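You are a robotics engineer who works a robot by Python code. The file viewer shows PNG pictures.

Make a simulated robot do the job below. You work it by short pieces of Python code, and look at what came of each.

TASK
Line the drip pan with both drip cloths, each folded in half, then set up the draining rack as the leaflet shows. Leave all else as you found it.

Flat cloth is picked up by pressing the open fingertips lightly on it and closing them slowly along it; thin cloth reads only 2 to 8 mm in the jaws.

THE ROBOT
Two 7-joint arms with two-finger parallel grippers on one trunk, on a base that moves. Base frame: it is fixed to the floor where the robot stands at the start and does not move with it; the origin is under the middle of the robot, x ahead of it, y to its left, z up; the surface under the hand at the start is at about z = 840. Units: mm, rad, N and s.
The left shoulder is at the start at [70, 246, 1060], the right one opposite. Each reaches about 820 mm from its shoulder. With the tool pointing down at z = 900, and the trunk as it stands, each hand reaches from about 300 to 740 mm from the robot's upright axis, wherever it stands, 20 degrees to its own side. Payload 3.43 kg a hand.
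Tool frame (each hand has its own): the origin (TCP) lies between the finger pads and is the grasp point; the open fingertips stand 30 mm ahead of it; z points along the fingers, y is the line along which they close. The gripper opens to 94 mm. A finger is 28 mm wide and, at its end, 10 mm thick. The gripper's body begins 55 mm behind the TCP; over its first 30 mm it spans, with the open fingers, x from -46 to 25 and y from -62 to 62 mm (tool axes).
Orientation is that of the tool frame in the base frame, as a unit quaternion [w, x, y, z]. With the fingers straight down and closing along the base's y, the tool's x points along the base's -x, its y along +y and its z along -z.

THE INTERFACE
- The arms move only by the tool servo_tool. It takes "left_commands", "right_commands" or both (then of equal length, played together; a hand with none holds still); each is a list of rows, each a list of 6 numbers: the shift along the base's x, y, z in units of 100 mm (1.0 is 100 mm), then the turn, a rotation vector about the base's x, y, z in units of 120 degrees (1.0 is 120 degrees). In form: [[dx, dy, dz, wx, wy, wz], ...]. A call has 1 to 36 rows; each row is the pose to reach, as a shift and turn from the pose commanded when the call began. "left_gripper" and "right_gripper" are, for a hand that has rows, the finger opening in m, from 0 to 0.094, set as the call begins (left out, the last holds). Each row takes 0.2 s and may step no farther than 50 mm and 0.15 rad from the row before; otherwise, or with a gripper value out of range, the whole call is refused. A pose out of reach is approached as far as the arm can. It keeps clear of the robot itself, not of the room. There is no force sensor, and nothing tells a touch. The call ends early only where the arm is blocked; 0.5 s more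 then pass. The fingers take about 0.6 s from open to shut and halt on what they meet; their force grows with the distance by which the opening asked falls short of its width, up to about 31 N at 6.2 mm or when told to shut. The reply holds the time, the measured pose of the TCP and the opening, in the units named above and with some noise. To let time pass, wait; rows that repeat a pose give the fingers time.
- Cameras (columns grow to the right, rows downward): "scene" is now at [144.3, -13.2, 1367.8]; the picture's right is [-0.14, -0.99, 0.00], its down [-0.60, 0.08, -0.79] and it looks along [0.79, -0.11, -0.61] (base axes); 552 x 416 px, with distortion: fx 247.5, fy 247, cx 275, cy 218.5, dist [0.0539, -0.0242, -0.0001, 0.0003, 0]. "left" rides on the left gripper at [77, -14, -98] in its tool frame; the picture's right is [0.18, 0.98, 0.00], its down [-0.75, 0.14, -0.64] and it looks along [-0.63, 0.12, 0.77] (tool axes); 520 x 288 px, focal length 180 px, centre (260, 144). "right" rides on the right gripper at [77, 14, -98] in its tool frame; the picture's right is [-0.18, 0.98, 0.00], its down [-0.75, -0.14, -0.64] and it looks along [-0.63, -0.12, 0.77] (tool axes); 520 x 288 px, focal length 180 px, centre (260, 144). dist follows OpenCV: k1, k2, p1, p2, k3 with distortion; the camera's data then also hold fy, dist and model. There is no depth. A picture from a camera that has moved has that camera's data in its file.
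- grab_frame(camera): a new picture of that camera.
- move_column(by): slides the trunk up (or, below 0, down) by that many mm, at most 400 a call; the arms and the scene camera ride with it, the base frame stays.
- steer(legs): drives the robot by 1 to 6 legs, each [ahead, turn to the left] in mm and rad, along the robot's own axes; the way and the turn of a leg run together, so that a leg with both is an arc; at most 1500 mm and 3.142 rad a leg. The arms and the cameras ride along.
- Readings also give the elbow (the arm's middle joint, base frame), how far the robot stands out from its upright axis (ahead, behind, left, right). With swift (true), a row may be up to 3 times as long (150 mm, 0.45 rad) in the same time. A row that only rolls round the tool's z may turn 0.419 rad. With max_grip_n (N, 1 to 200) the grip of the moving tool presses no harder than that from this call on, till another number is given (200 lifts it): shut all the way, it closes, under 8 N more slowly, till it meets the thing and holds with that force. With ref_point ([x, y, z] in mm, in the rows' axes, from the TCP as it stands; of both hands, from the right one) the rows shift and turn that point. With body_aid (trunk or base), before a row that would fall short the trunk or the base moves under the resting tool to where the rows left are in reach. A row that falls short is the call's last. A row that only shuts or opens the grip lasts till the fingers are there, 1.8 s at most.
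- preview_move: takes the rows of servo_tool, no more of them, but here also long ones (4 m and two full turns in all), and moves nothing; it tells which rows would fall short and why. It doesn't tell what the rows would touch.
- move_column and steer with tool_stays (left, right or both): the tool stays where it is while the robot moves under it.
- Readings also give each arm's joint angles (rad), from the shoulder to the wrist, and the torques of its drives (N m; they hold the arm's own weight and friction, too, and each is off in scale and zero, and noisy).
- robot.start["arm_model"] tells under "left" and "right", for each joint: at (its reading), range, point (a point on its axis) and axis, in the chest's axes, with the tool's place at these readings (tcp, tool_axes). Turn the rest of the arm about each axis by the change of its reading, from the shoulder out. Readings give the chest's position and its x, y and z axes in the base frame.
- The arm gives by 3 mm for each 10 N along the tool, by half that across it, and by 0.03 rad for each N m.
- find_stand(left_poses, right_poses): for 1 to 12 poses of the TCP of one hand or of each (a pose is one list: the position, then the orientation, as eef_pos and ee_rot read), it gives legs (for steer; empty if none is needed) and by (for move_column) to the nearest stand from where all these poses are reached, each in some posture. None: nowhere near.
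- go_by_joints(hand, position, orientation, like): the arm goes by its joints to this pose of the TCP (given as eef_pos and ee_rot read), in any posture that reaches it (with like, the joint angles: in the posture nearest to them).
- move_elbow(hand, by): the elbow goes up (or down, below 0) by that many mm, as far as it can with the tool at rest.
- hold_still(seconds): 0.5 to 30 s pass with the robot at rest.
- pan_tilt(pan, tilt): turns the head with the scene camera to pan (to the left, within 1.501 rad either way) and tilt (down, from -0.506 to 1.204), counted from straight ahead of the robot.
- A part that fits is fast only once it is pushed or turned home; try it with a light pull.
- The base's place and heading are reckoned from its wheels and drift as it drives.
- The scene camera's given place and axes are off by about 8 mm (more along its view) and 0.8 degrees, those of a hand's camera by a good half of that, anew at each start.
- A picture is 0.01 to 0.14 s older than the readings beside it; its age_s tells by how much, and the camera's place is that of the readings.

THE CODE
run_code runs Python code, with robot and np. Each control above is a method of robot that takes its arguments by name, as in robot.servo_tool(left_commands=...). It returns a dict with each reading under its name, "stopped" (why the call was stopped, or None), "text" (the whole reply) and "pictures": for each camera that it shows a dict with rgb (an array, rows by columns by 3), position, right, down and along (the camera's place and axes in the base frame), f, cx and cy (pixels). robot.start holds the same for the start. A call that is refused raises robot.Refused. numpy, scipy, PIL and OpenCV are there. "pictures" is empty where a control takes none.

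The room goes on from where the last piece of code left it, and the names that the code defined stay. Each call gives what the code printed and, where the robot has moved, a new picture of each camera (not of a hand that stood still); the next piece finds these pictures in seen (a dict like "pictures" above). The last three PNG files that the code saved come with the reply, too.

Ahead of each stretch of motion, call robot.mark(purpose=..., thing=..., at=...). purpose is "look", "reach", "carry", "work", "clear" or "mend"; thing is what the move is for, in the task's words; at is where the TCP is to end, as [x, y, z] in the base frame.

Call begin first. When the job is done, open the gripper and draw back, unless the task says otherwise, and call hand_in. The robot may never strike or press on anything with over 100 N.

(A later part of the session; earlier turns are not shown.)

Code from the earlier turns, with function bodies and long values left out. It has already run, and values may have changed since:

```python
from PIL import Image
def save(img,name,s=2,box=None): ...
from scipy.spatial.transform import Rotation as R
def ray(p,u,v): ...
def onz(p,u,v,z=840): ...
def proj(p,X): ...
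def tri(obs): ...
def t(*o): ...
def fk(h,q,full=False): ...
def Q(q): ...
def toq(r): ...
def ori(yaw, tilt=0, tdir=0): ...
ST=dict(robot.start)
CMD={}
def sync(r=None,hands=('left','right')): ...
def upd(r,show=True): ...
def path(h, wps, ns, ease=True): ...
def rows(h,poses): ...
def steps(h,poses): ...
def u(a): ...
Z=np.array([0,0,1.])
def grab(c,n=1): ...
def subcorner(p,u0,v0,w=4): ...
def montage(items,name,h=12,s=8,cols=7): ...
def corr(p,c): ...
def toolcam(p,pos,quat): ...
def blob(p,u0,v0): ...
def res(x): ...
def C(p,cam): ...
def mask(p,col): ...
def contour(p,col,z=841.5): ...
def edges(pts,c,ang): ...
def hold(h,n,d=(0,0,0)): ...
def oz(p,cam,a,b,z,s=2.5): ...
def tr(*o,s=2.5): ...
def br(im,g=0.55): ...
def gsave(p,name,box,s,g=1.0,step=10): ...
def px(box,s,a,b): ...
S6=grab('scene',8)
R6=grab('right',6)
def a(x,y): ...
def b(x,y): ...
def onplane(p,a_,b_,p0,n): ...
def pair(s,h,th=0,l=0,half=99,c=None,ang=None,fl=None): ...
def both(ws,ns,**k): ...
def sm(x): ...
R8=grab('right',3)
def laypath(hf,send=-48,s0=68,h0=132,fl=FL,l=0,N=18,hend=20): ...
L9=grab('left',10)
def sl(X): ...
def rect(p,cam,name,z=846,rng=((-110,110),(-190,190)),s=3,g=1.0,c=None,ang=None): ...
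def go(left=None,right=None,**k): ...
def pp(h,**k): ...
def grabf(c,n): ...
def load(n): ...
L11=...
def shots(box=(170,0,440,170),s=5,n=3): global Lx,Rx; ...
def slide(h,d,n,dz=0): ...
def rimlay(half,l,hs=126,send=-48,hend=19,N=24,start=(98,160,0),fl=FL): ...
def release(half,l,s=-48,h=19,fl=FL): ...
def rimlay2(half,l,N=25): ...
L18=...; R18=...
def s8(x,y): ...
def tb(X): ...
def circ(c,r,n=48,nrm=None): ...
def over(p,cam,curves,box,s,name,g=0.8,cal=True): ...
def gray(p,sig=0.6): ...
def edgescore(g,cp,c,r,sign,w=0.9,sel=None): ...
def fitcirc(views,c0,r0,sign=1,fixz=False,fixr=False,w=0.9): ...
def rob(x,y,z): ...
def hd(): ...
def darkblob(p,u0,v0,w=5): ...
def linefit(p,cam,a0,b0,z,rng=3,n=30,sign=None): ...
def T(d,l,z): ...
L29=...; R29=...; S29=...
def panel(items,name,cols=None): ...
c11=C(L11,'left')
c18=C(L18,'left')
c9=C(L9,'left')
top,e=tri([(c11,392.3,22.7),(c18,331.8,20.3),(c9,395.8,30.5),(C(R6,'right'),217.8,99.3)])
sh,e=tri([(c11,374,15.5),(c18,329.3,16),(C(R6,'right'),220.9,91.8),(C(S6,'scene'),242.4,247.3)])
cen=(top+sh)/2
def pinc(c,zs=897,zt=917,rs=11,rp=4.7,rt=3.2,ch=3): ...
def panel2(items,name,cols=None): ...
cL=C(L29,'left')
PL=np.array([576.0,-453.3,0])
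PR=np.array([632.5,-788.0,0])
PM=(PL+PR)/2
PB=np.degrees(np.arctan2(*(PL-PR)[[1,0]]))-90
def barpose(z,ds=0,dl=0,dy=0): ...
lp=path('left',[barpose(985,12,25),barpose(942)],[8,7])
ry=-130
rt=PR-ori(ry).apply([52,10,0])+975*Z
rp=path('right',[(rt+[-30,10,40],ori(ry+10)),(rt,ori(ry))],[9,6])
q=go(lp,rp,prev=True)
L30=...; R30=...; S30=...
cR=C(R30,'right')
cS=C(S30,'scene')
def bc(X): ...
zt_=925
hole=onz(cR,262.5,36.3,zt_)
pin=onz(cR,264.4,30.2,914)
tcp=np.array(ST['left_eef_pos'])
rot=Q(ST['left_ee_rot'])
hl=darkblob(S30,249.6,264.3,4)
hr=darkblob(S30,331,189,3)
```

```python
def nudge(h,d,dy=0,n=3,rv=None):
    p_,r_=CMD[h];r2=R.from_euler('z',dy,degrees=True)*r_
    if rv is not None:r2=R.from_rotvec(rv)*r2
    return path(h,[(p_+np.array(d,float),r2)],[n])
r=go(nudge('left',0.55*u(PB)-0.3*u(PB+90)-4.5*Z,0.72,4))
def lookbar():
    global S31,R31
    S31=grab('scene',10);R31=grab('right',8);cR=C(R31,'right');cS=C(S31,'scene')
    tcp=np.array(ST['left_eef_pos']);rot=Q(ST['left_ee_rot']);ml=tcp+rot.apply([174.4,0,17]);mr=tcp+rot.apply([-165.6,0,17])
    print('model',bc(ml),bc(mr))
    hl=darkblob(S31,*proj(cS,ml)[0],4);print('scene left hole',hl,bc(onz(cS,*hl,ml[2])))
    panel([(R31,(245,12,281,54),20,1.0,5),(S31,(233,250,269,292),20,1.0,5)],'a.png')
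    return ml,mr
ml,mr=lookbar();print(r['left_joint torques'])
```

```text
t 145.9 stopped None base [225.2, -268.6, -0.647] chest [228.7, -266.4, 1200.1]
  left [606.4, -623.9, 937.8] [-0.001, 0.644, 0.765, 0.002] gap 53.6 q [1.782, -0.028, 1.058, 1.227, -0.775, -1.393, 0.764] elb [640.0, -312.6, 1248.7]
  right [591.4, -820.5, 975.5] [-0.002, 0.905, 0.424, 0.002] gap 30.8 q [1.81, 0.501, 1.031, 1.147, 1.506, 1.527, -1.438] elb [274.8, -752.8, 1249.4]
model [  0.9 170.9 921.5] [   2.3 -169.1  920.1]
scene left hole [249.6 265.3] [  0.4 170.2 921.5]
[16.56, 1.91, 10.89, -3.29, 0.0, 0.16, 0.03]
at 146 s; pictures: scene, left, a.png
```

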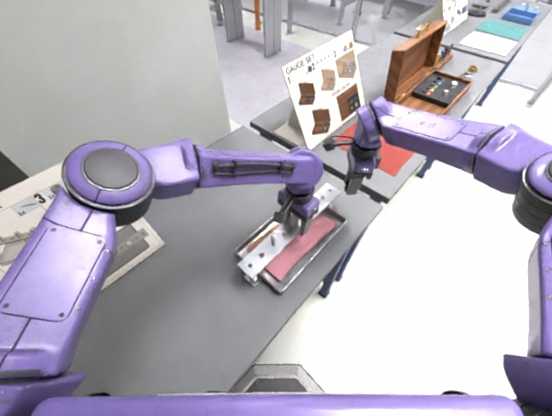

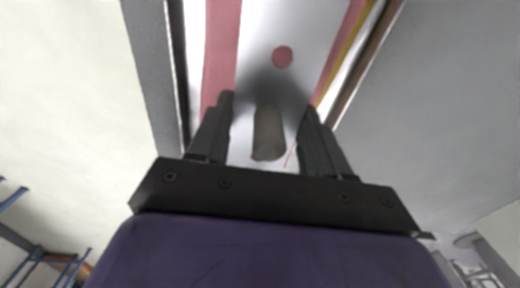

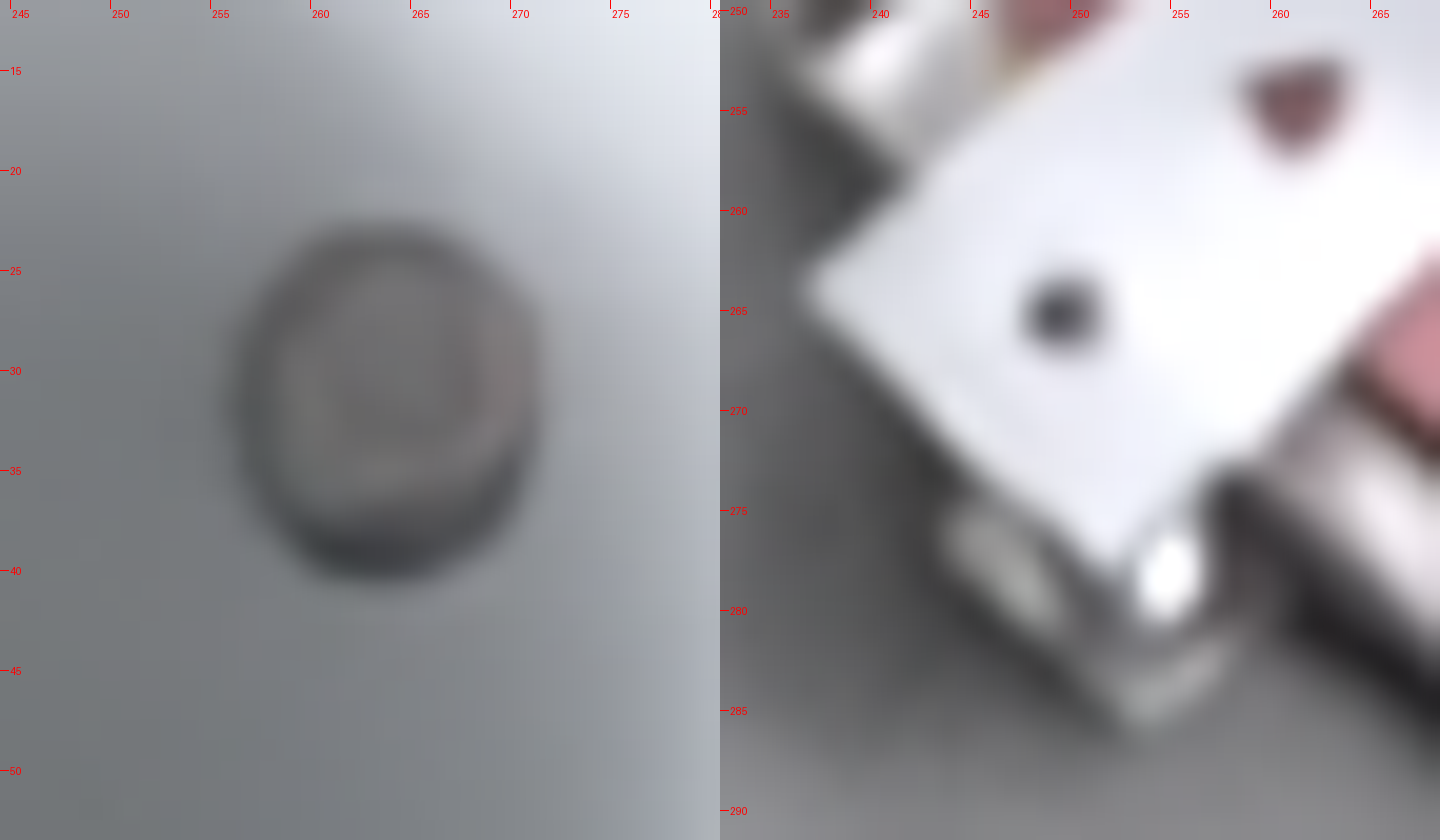

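```python
p_,r_=CMD['left'];r2=R.from_euler('z',0.2,degrees=True)*r_;p2=p_-0.6*u(PB)-0.2*u(PB+90)
lp=[(p2-0.5*Z,r2),(p2-1.5*Z,r2),(p2-3*Z,r2),(p2-5*Z,r2),(p2-7*Z,r2),(p2-9*Z,r2),(p2-10*Z,r2)]
r=go(lp);print(lp[-1][0],r['left_joint torques'])
ml,mr=lookbar()
```

```text
t 147.8 stopped None base [225.2, -268.6, -0.647] chest [228.8, -266.4, 1200.1]
  left [605.1, -623.7, 927.7] [0.001, 0.643, 0.766, 0.001] gap 53.6 q [1.766, -0.033, 1.044, 1.222, -0.794, -1.363, 0.759] elb [637.7, -313.9, 1242.4]
  right [591.5, -820.5, 975.4] [-0.002, 0.905, 0.424, 0.002] gap 30.8 q [1.81, 0.501, 1.031, 1.147, 1.506, 1.527, -1.438] elb [274.8, -752.8, 1249.4]
[ 605.  -625.5  927.5] [16.98, 1.4, 11.76, -3.51, 0.38, 0.36, 0.25]
model [ -0.8 171.2 910.7] [   1.5 -168.7  910.7]
scene left hole [250.5 267.4] [ -0.9 169.8 910.7]
at 148 s; pictures: scene, left, a.png
```

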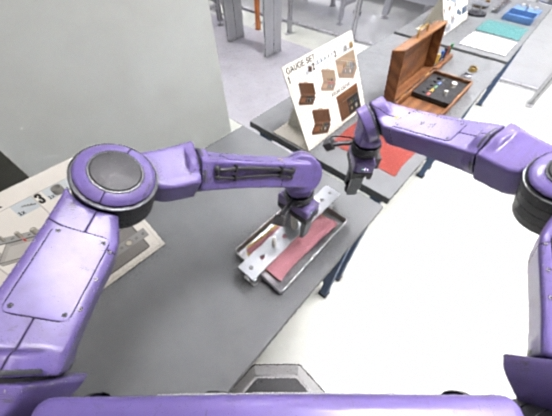

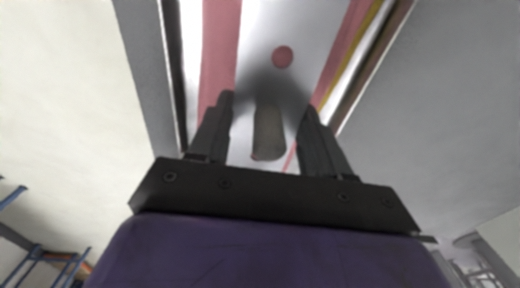

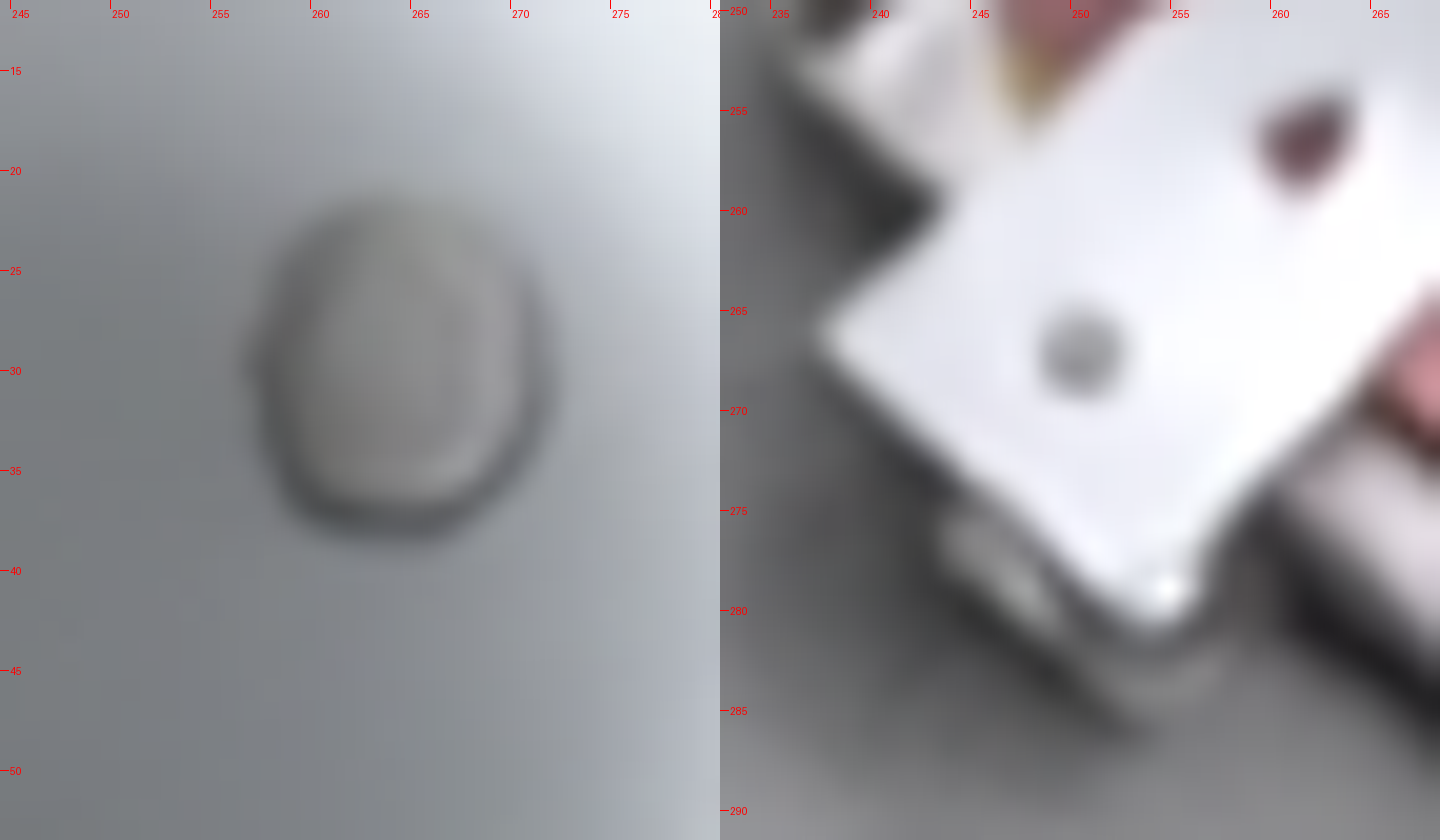

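```python
robot.mark(purpose='work',thing='peg bar of the draining rack',at=[605,-624,917])
r=go(nudge('left',[0,0,-13],0,7));print(CMD['left'][0],r['left_joint torques'])
ml,mr=lookbar();L31=grab('left',4);print(darkblob(L31,281,56,15),darkblob(L30,281,56,15))
```

```text
t 149.3 stopped None base [225.2, -268.6, -0.647] chest [227.8, -266.1, 1199.6]
  left [606.1, -623.0, 917.1] [0.002, 0.642, 0.767, 0.0] gap 53.6 q [1.74, -0.033, 1.045, 1.216, -0.824, -1.349, 0.761] elb [638.4, -314.8, 1238.3]
  right [591.4, -820.3, 975.7] [-0.002, 0.905, 0.424, 0.002] gap 30.8 q [1.812, 0.501, 1.031, 1.148, 1.506, 1.529, -1.44] elb [270.8, -754.9, 1249.9]
[ 605.  -625.5  914.5] [15.08, 1.25, 9.93, -2.62, 0.25, 0.36, 0.19]
model [ -0.2 171.7 899.6] [   3.1 -168.3  900.6]
scene left hole [250.4 268.6] [  0.8 170.  899.6]
[280.8  60. ] [280.7  60. ]
at 149 s; pictures: scene, left, a.png
```

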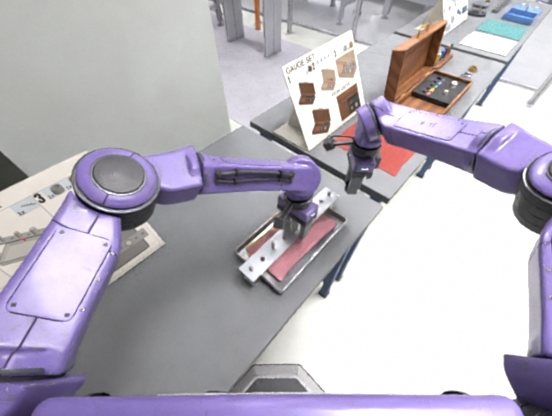

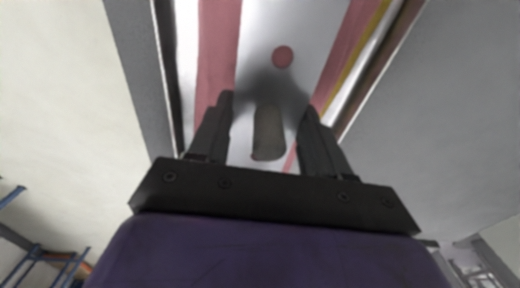

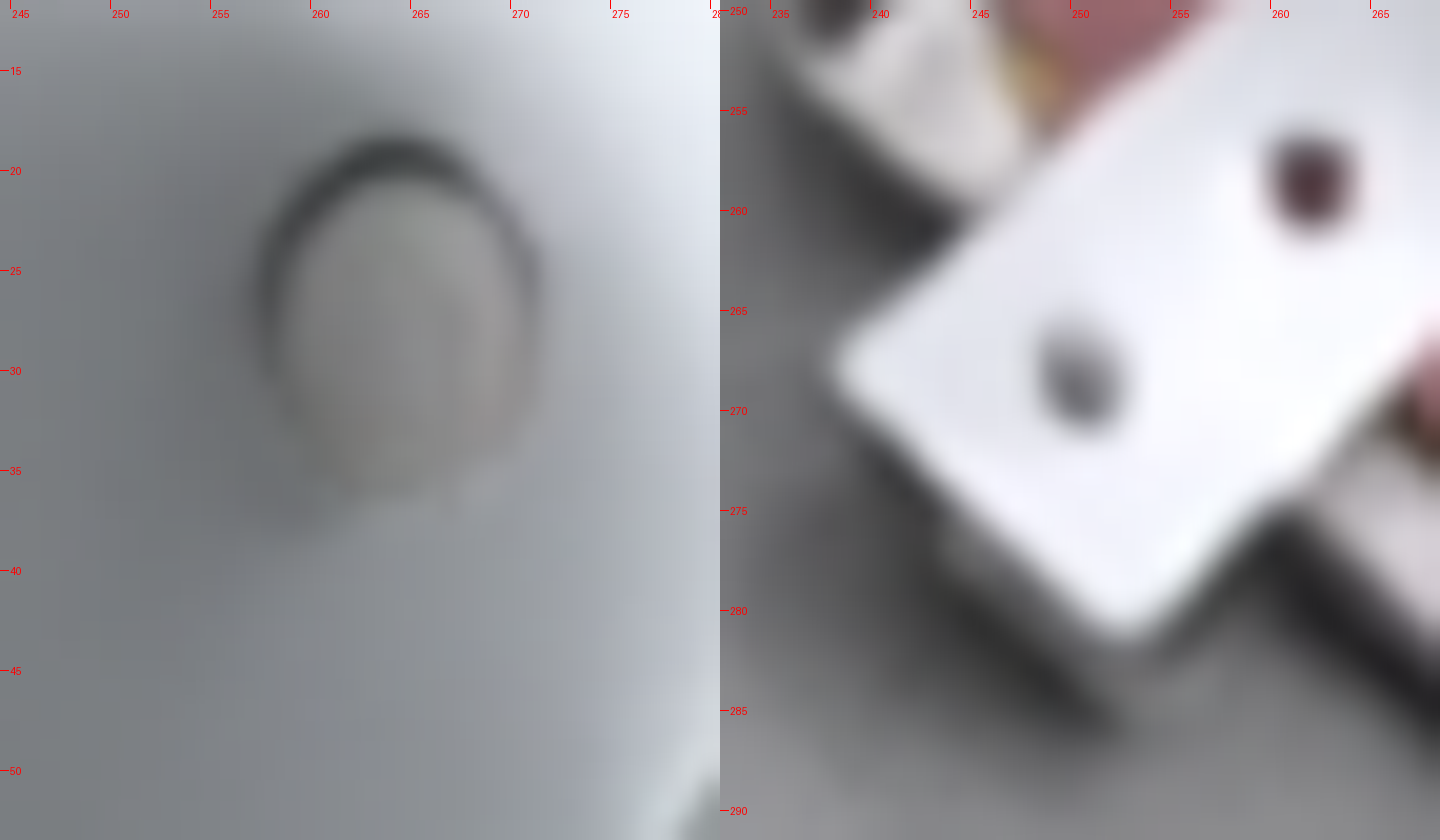

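```python
r=go(nudge('left',[0,0,-4.5],0,3)+hold('left',1,(0,0,-4.5)));print(CMD['left'][0],r['left_joint torques'])
ml,mr=lookbar()
```

```text
t 150.1 stopped None base [225.2, -268.6, -0.647] chest [226.7, -265.2, 1198.8]
  left [606.1, -623.0, 917.0] [0.003, 0.641, 0.768, 0.0] gap 53.6 q [1.738, -0.037, 1.042, 1.208, -0.819, -1.353, 0.757] elb [640.7, -313.7, 1237.6]
  right [590.0, -820.4, 975.7] [-0.001, 0.905, 0.424, 0.002] gap 30.8 q [1.81, 0.501, 1.031, 1.148, 1.506, 1.529, -1.438] elb [272.0, -753.3, 1248.0]
[ 605.  -625.5  910. ] [10.74, 0.78, 6.03, -0.16, 0.28, 0.67, 0.2]
model [ -0.7 171.7 899.2] [   3.6 -168.3  900.8]
scene left hole [250.6 268.4] [  0.7 169.7 899.2]
at 150 s; pictures: scene, a.png
```

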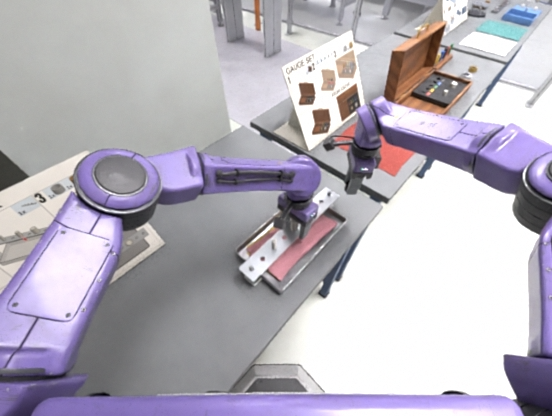

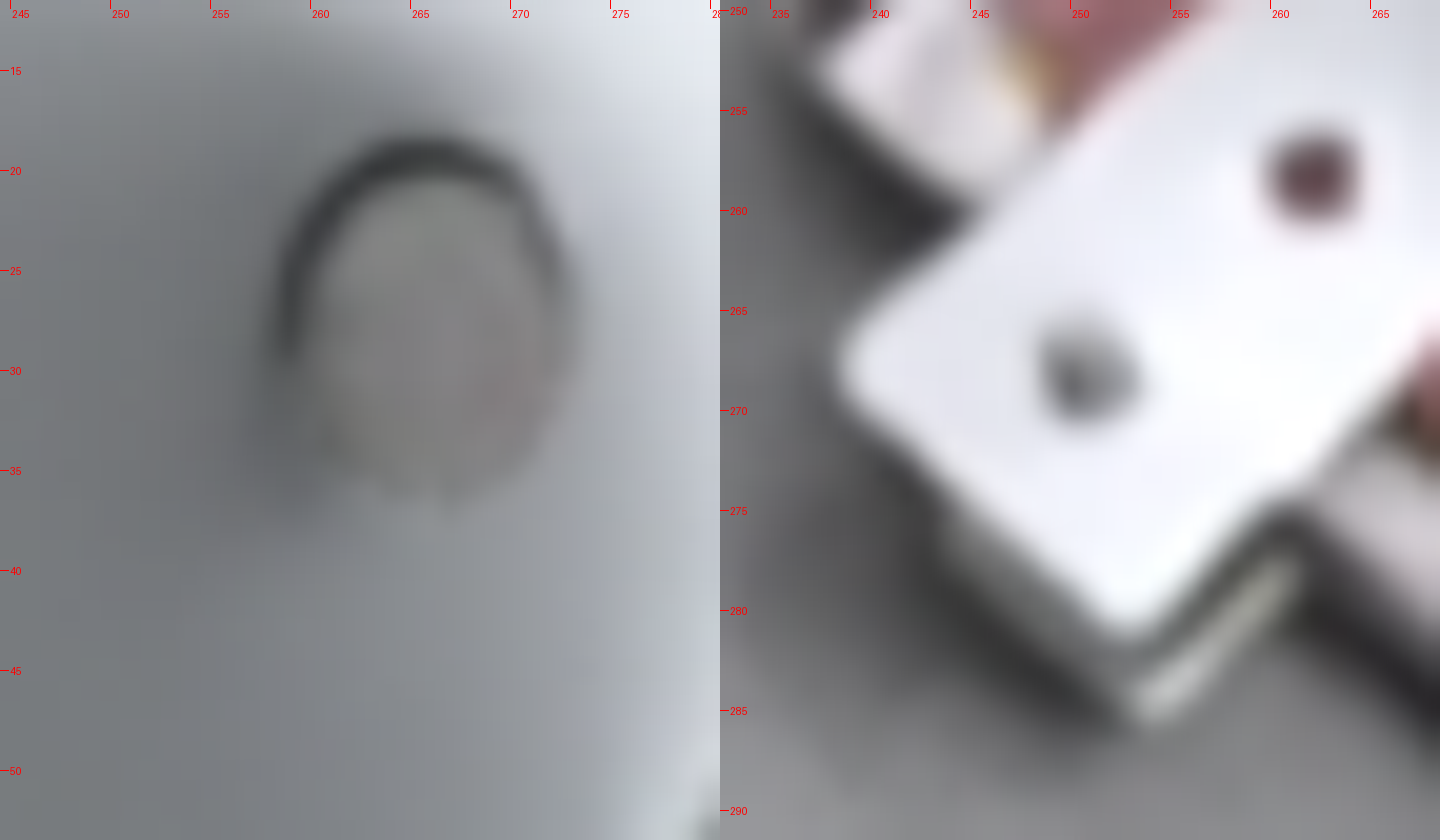

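```python
PM=PM+0.9*u(PB)+0.3*u(PB+90);PB+=0.35
PEG={k:PM+v*u(PB+90) for k,v in dict(thin=86.7,mid=0,thick=-86.7).items()}
p_,r_=CMD['left'];up=lambda z:(np.array([p_[0],p_[1]+1.5,z]),r_)
keep=dict(CMD);first=[up(917),up(918),up(926),up(945),up(972)];CMD['left']=first[-1]
lp=first+path('left',[(np.array([625.,-570,1025]),ori(-72)),(rob(420,250,1035),ori(hd()-5))],[4,10]);CMD.update(keep)
RY=-95
rp=hold('right',6)+path('right',[(PEG['thick']+[0,-40,1020],ori(-118)),(PEG['thin']+1020*Z,ori(RY))],[5,8])
print(len(lp),len(rp),min(np.linalg.norm((a_[0]-(b_[0]+b_[1].apply([77,14,0])))[:2])for a_,b_ in zip(lp,rp)))
q=go(lp,rp,prev=True)
if 'every row' in q['text']:
    robot.mark(purpose='carry',thing='black ring of the draining rack',at=[float(x) for x in PEG['thin']+940*Z])
    r=go(lp,rp,gl=78)
    R32=grab('right',8);S32=grab('scene',6);gsave(R32,'a.png',(210,20,330,150),9,0.8,5);gsave(S32,'b.png',(225,170,350,300),9,1.0)
```

```text
19 19 145.53282845764684
left max step [33.821, 0.052]
right max step [33.564, 0.05]
every row is in reach
t 154.5 stopped None base [225.2, -268.6, -0.647] chest [227.5, -266.1, 1200.4]
  left [712.0, -320.9, 1035.4] [0.001, 0.359, 0.933, -0.002] gap 77.7 q [2.449, 1.026, 0.688, 2.161, -0.822, -1.517, 1.255] elb [677.3, 1.9, 1313.3]
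  right [592.1, -533.0, 1020.8] [-0.004, 0.736, 0.677, 0.0] gap 30.8 q [1.957, 0.269, 1.197, 1.695, 1.482, 1.522, -1.279] elb [317.7, -708.5, 1296.3]
at 155 s; pictures: scene, right, left, a.png, b.png
```

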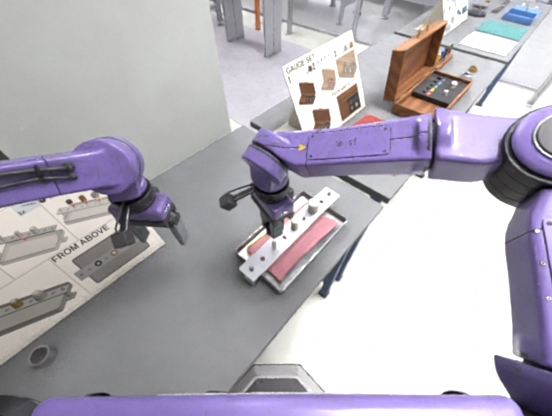

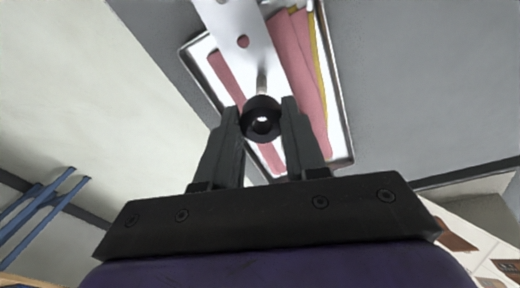

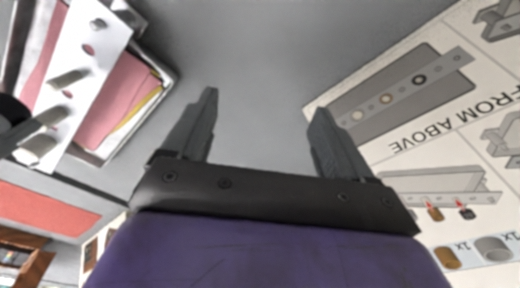

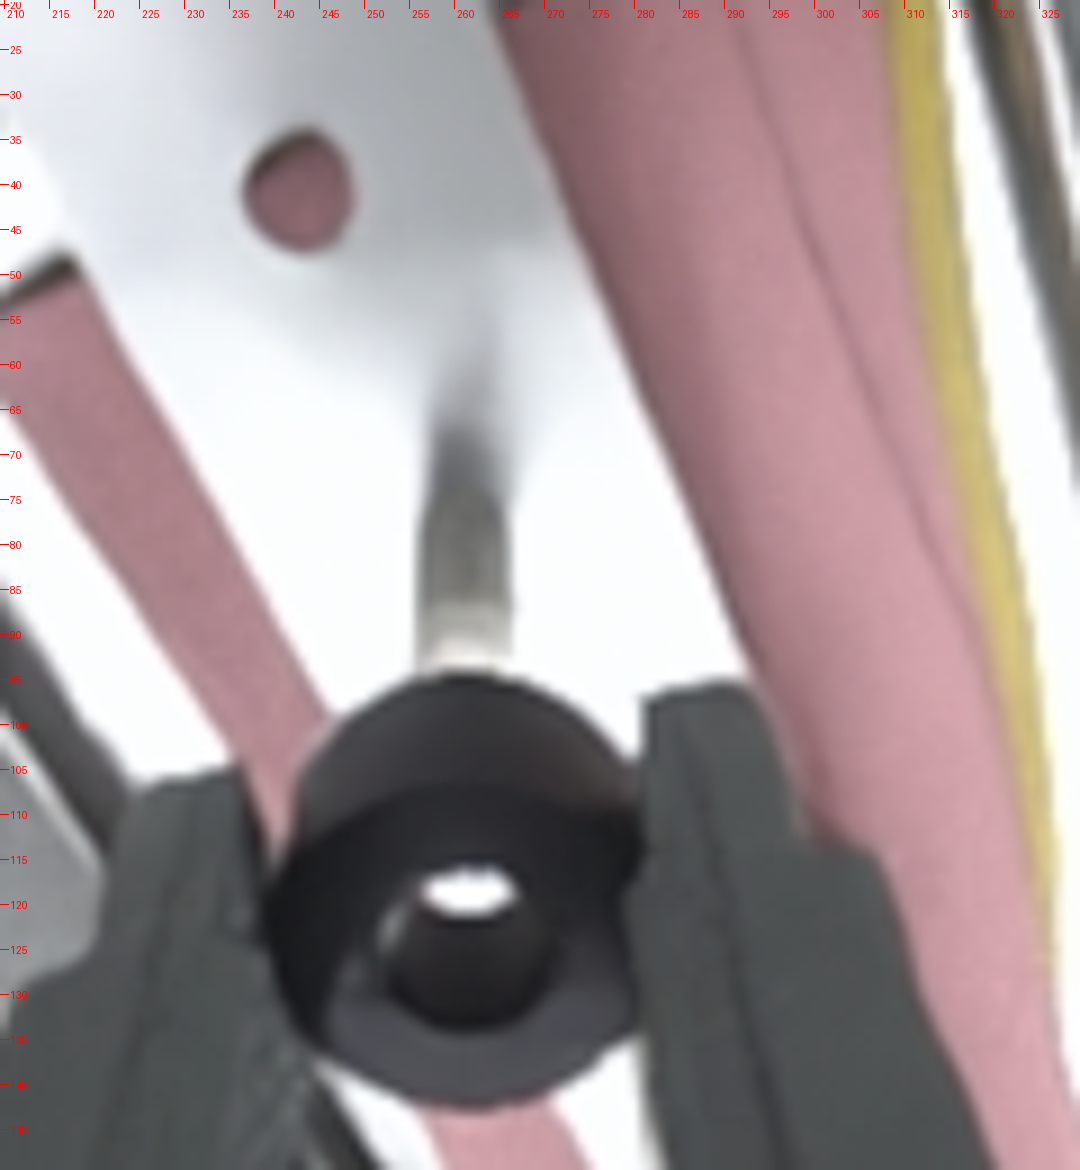

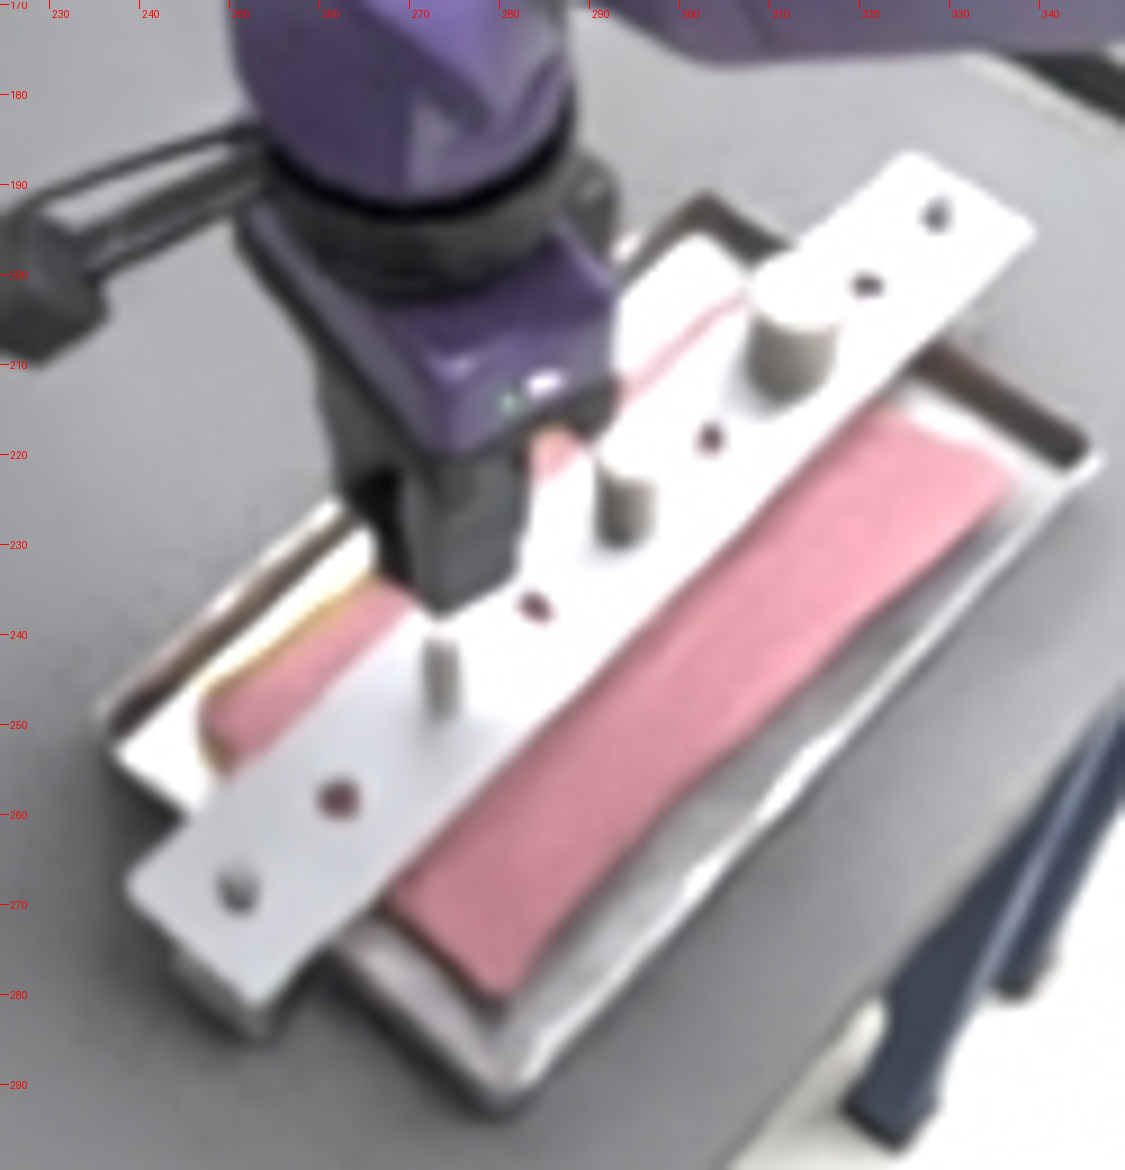

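```python
cR=C(R32,'right');tcp=np.array(ST['right_eef_pos']);rot=Q(ST['right_ee_rot'])
h2,r_,_=fitcirc([(R32,'right')],onz(cR,243,40.8,900.3),6.4,fixz=True);print('h2',h2,r_,bc(h2))
pg=h2-43.3*u(PB+90);print('peg from hole',pg,'model',PEG['thin'],proj(cR,[[*pg[:2],z] for z in(900,915,932,938)]))
zt_=tcp[2]-16
pts=np.array([onz(cR,*q,zt_) for q in[(251.5,125.5),(271.3,125),(261.6,115.7),(261.4,134.5)]]);rc=pts.mean(0);print('ring bore',rc,np.linalg.norm(pts-rc,axis=1),'tool',rot.inv().apply(rc-tcp))
over(R32,'right',[circ(rc,15.7),circ(rc-20*Z,15.7),circ([*pg[:2],900.3],6,20),circ([*pg[:2],933],6,20),circ(rc,7,24),circ(rc-20*Z,7,24)],(230,55,295,150),12,'a.png',0.7)
L32=grab('left',6);gsave(L32,'b.png',(0,0,130,180),7,1.0)
```

```text
h2 [ 580.7 -493.5  900.3] 6.397717002373559 [ -2.1 129.  900.3]
peg from hole [ 588.2 -536.1  900.3] model [ 590.1 -534.8    0. ] [[260.6  78.5]
 [260.5  83.3]
 [260.3  89.5]
 [260.3  91.9]]
ring bore [ 590.7 -532.8 1004.8] [7.2 7.1 8.  8.2] tool [ 0.  -1.3 16. ]
at 155 s; pictures: a.png, b.png
```

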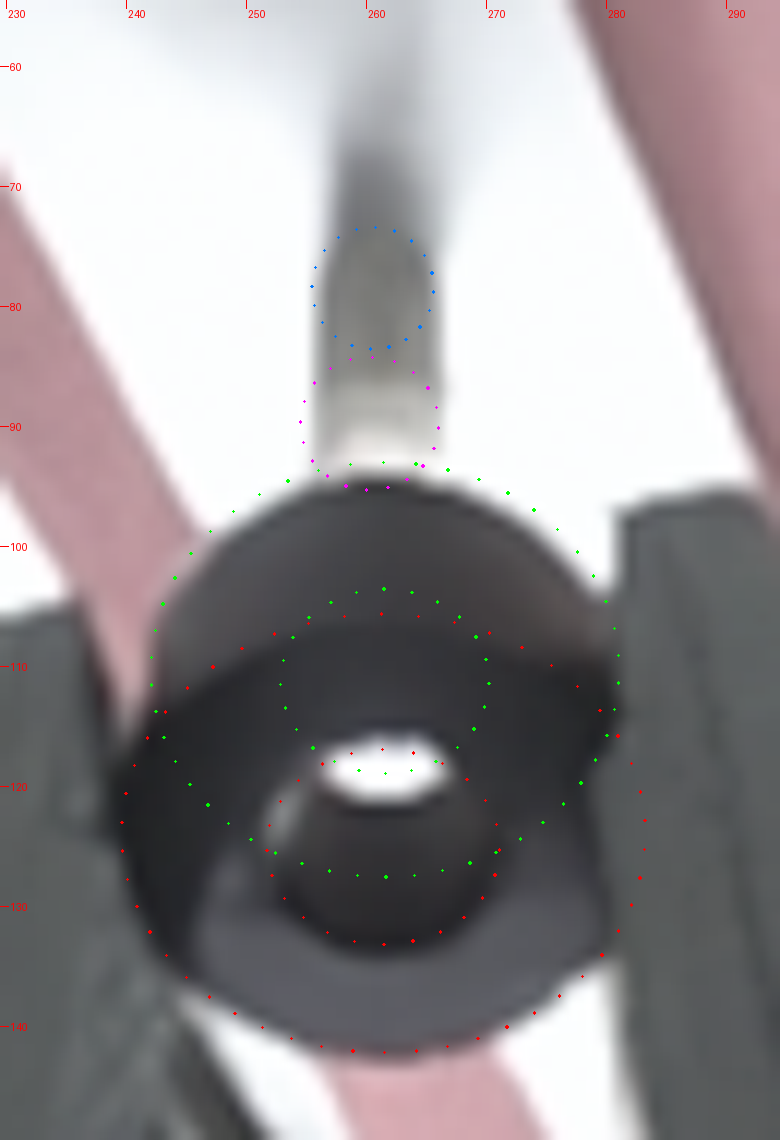

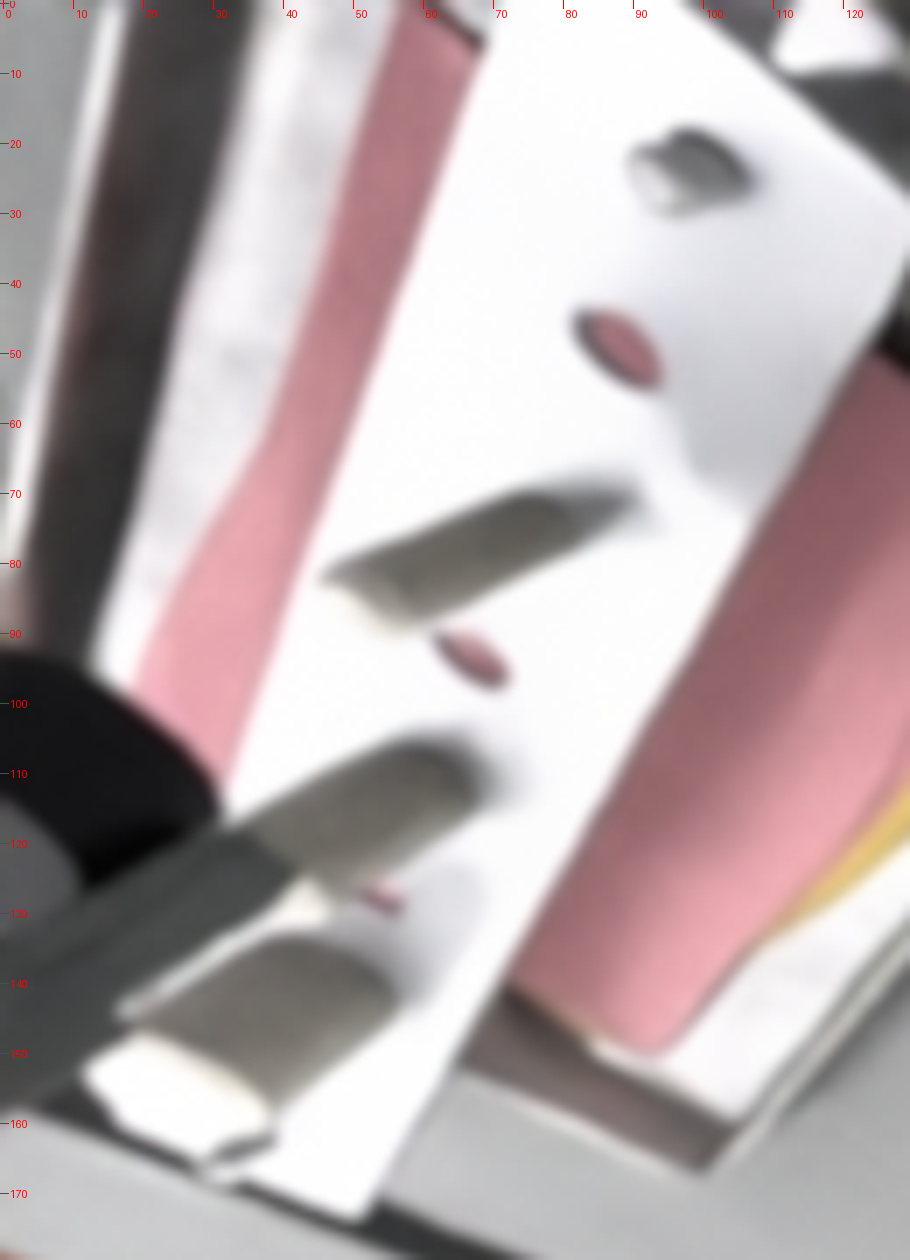

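```python
def place_ring(h,xy,yaw,below,ztop=938.5,zplate=900.3,n1=6,dry=False):
    # xy: where the TCP must be; below: ring's bottom under the TCP
    sync(hands=(h,));z1=ztop+below+5
    r=go(**{h:path(h,[(np.array([xy[0],xy[1],z1]),ori(yaw))],[n1])},show=False)
    p_=np.array(r[h+'_eef_pos']);ro=Q(r[h+'_ee_rot']);tip=p_+ro.apply([0,0,below]);e=np.array(xy[:2])-tip[:2];print('hover',p_,'err',e,r[h+'_joint torques'])
    if np.linalg.norm(e)>4: return False
    c=CMD[h][0]+[e[0]*.8,e[1]*.8,0];dz=p_[2]-z1
    r=go(**{h:[(c-(k+dz)*Z,CMD[h][1]) for k in(0.5,1.5,3.5,6,9,12,14)]},show=False);p_=np.array(r[h+'_eef_pos']);print('entered',p_,'want z',z1-14,r[h+'_joint torques'])
    if p_[2]>z1-14+2.5: return False
    zf=zplate+below-2
    r=go(**{h:path(h,[(CMD[h][0]+(zf-p_[2])*Z,CMD[h][1])],[7])},show=False);print('down',r[h+'_eef_pos'],'seat z',zplate+below,r[h+'_joint torques'],r[h+'_finger_gap'])
    return True
print(place_ring('right',tcp[:2]+[-2,-2.5],RY,36.1))
R33=grab('right',5);L33=grab('left',5);S33=grab('scene',4)
panel([(R33,(215,60,315,160),7,0.7,10),(L33,(20,30,120,130),7,0.8,10)],'a.png')
```

```text
hover [ 589.  -536.4  979.1] err [0.8 1.1] [15.41, 1.82, 6.17, -1.42, 0.01, 0.04, 0.07]
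entered [ 590.1 -534.8  965.7] want z 965.6 [15.14, 0.31, 6.78, -1.03, 0.07, -0.35, 0.07]
down [589.0, -534.8, 935.6] seat z 936.4 [14.33, -1.13, 6.9, 0.08, 0.6, -0.37, 0.16] 30.8
True
at 160 s; pictures: scene, right, a.png
```

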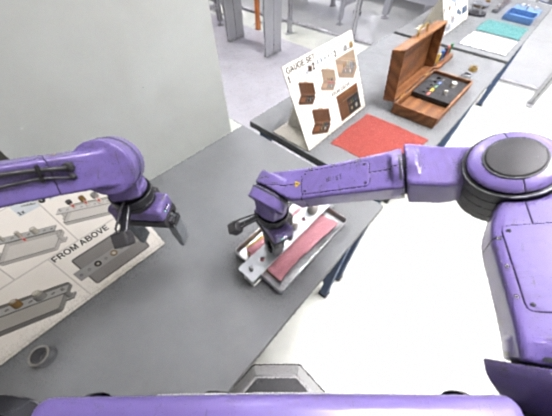

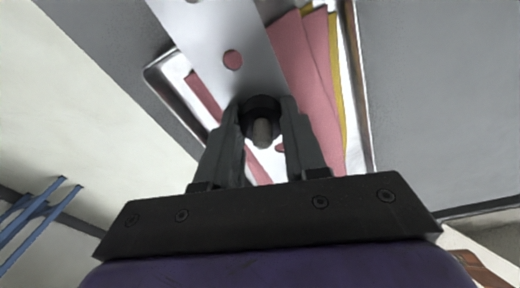

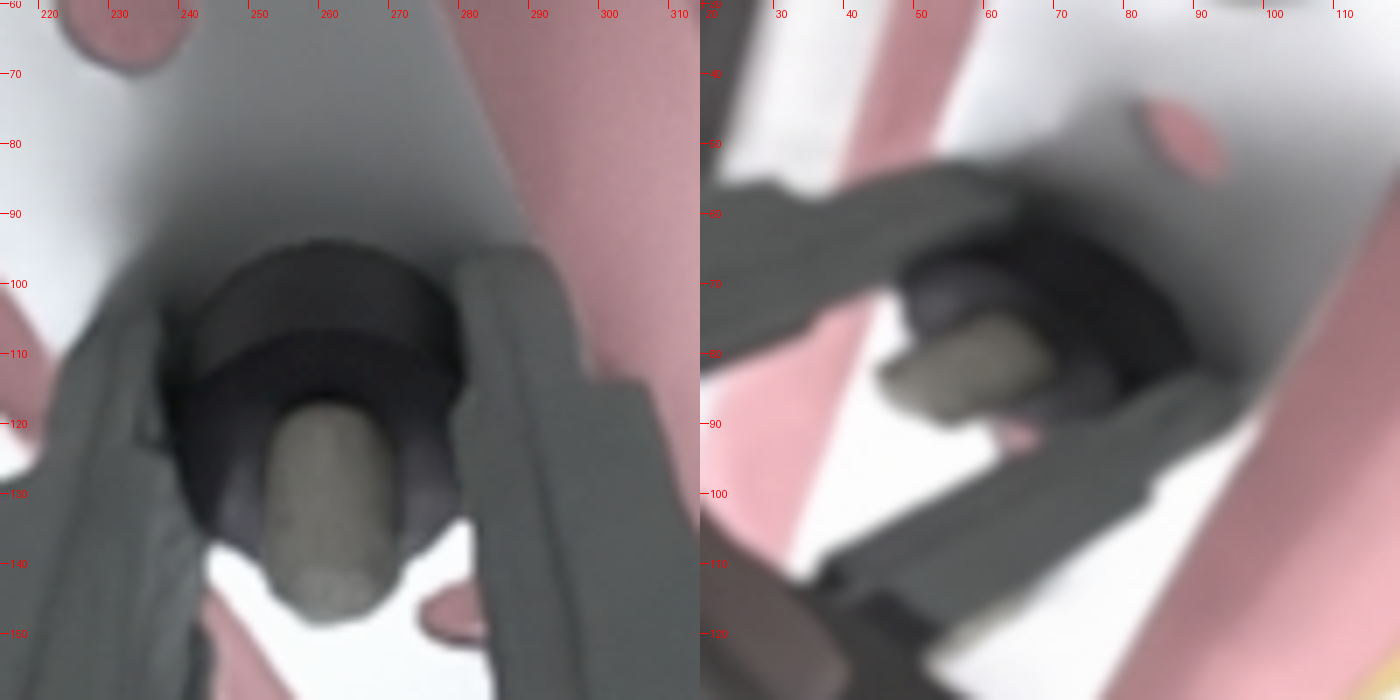

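```python
sync();p_,r_=CMD['right']
robot.mark(purpose='clear',thing='black ring of the draining rack',at=[float(x) for x in p_+90*Z])
r=go(right=hold('right',2)+path('right',[(p_+85*Z,ori(RY+15))],[7]),gr=72)
S34=grab('scene',3);R34=grab('right',3)
robot.mark(purpose='reach',thing='brown and grey rings of the draining rack',at=[592,303,930])
r=upd(robot.steer(legs=[[0,1.07]]),False)
r=upd(robot.pan_tilt(pan=0.2,tilt=0.85));sync(r)
S35=grab('scene',5);L35=grab('left',5);R35=grab('right',5);gsave(R34,'a.png',(190,0,340,150),6,0.8)
```

```text
t 163.1 stopped None base [225.2, -268.6, -0.647] chest [227.3, -265.6, 1200.4]
  left [711.8, -320.8, 1035.9] [0.001, 0.359, 0.933, -0.001] gap 77.7 q [2.45, 1.025, 0.686, 2.161, -0.822, -1.518, 1.257] elb [677.3, 1.9, 1313.3]
  right [587.7, -534.2, 1019.1] [-0.001, 0.643, 0.766, 0.002] gap 72.7 q [1.963, 0.281, 1.189, 1.712, 1.487, 1.506, -1.531] elb [316.3, -710.4, 1300.6]
t 167.5 stopped None base [227.0, -264.8, 0.423] chest [227.6, -264.6, 1198.4]
  left [507.6, 132.1, 1035.6] [0.002, -0.169, 0.986, 0.0] gap 77.7 q [2.452, 1.025, 0.684, 2.161, -0.82, -1.518, 1.255] elb [206.3, 260.3, 1312.4]
  right [635.6, -76.4, 1018.8] [-0.001, 0.157, 0.988, -0.003] gap 72.7 q [1.963, 0.276, 1.187, 1.707, 1.489, 1.513, -1.539] elb [658.5, -399.1, 1300.7]
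at 167 s; pictures: scene, right, left, a.png
```

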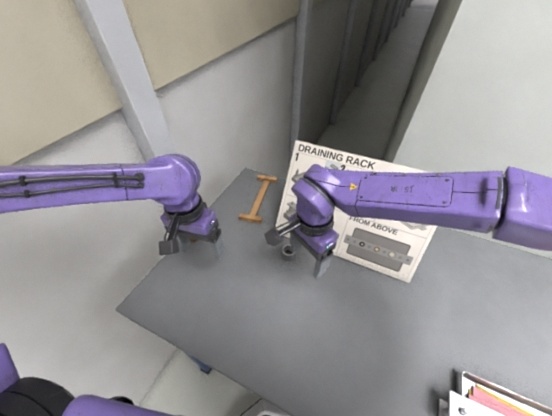

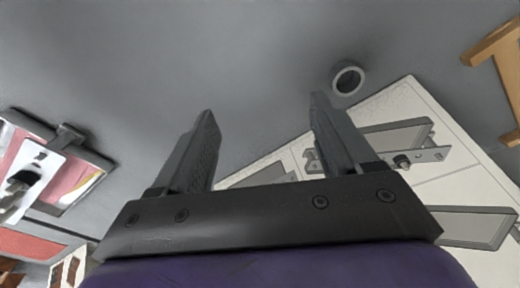

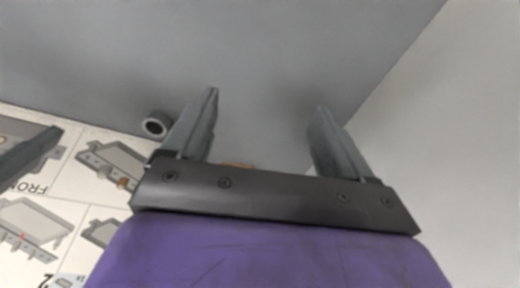

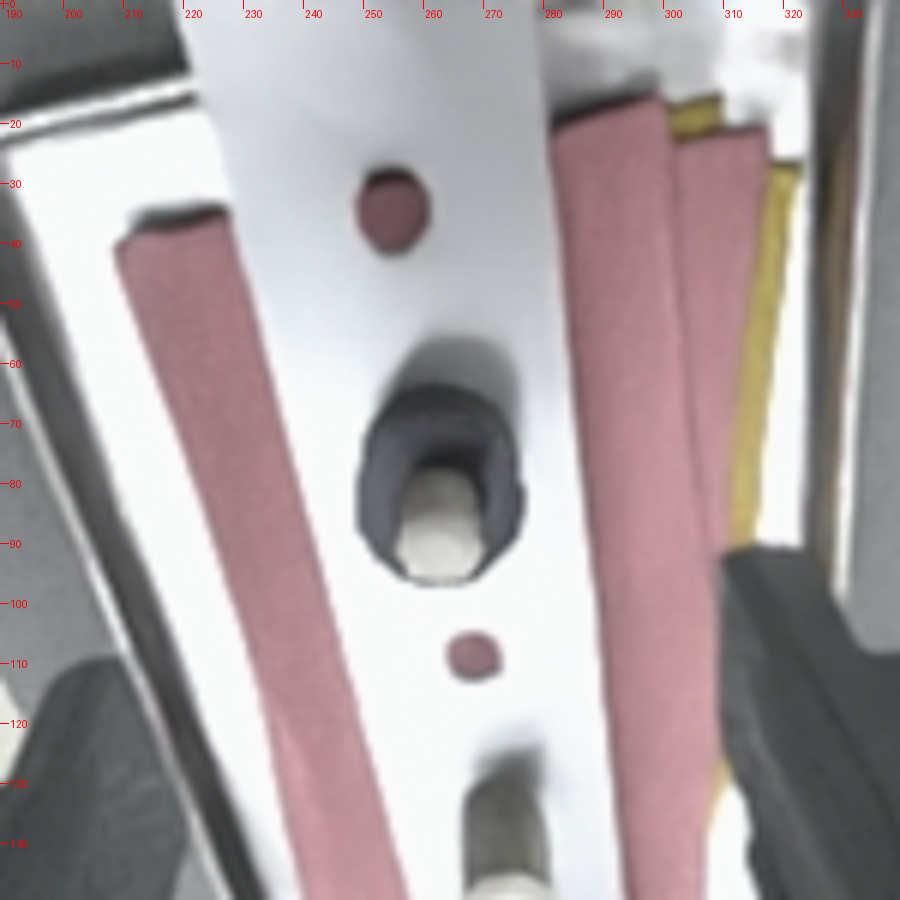

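```python
cR=C(R35,'right');cL=C(L35,'left')
X,e=tri([(cR,348,80.5),(cL,153,127.5),(C(S35,'scene'),288,250)]);print(X,e)
GY,r_,_=fitcirc([(R35,'right')],onz(cR,348,80.5,864),16,fixz=True);print(GY,r_)
BRN=np.array([593,301.5,0])+(GY-np.array([712,11.4,864]))
print(BRN)
YL=19.5;YR=-18
lp=path('left',[(BRN*[1,1,0]+925*Z,ori(YL))],[11]);rp=path('right',[(GY*[1,1,0]+[-12,-5,0]+955*Z,ori(YR)),(GY*[1,1,0]+922*Z,ori(YR))],[7,4])
q=go(lp,rp,prev=True)
if 'every row' in q['text']:
    r=go(lp,rp,gl=74,gr=80)
    L36=grab('left',6);R36=grab('right',6);panel([(L36,(220,50,310,140),8,0.8,10),(R36,(220,50,310,140),8,0.8,10)],'a.png')
```

```text
[707.4  16.8 866.6] [array([ 0.4, -0.5]), array([-0.1, -0. ]), array([ 0.2, -0. ])]
[711.   16.4 864. ] 16.07310344970572
[592.  306.5   0. ]
left max step [30.288, 0.001]
right max step [24.746, 0.001]
every row is in reach
t 170.1 stopped None base [227.0, -264.8, 0.423] chest [227.8, -264.2, 1198.9]
  left [591.0, 307.4, 926.1] [0.002, -0.169, 0.986, -0.001] gap 73.5 q [1.934, 0.857, 0.768, 1.388, -0.838, -1.319, 0.634] elb [289.7, 255.4, 1252.2]
  right [711.8, 17.4, 921.9] [0.0, 0.158, 0.987, -0.002] gap 80.2 q [1.653, -0.099, 1.108, 0.956, 1.496, 1.478, -1.85] elb [628.1, -292.2, 1209.9]
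at 170 s; pictures: scene, right, left, a.png
```

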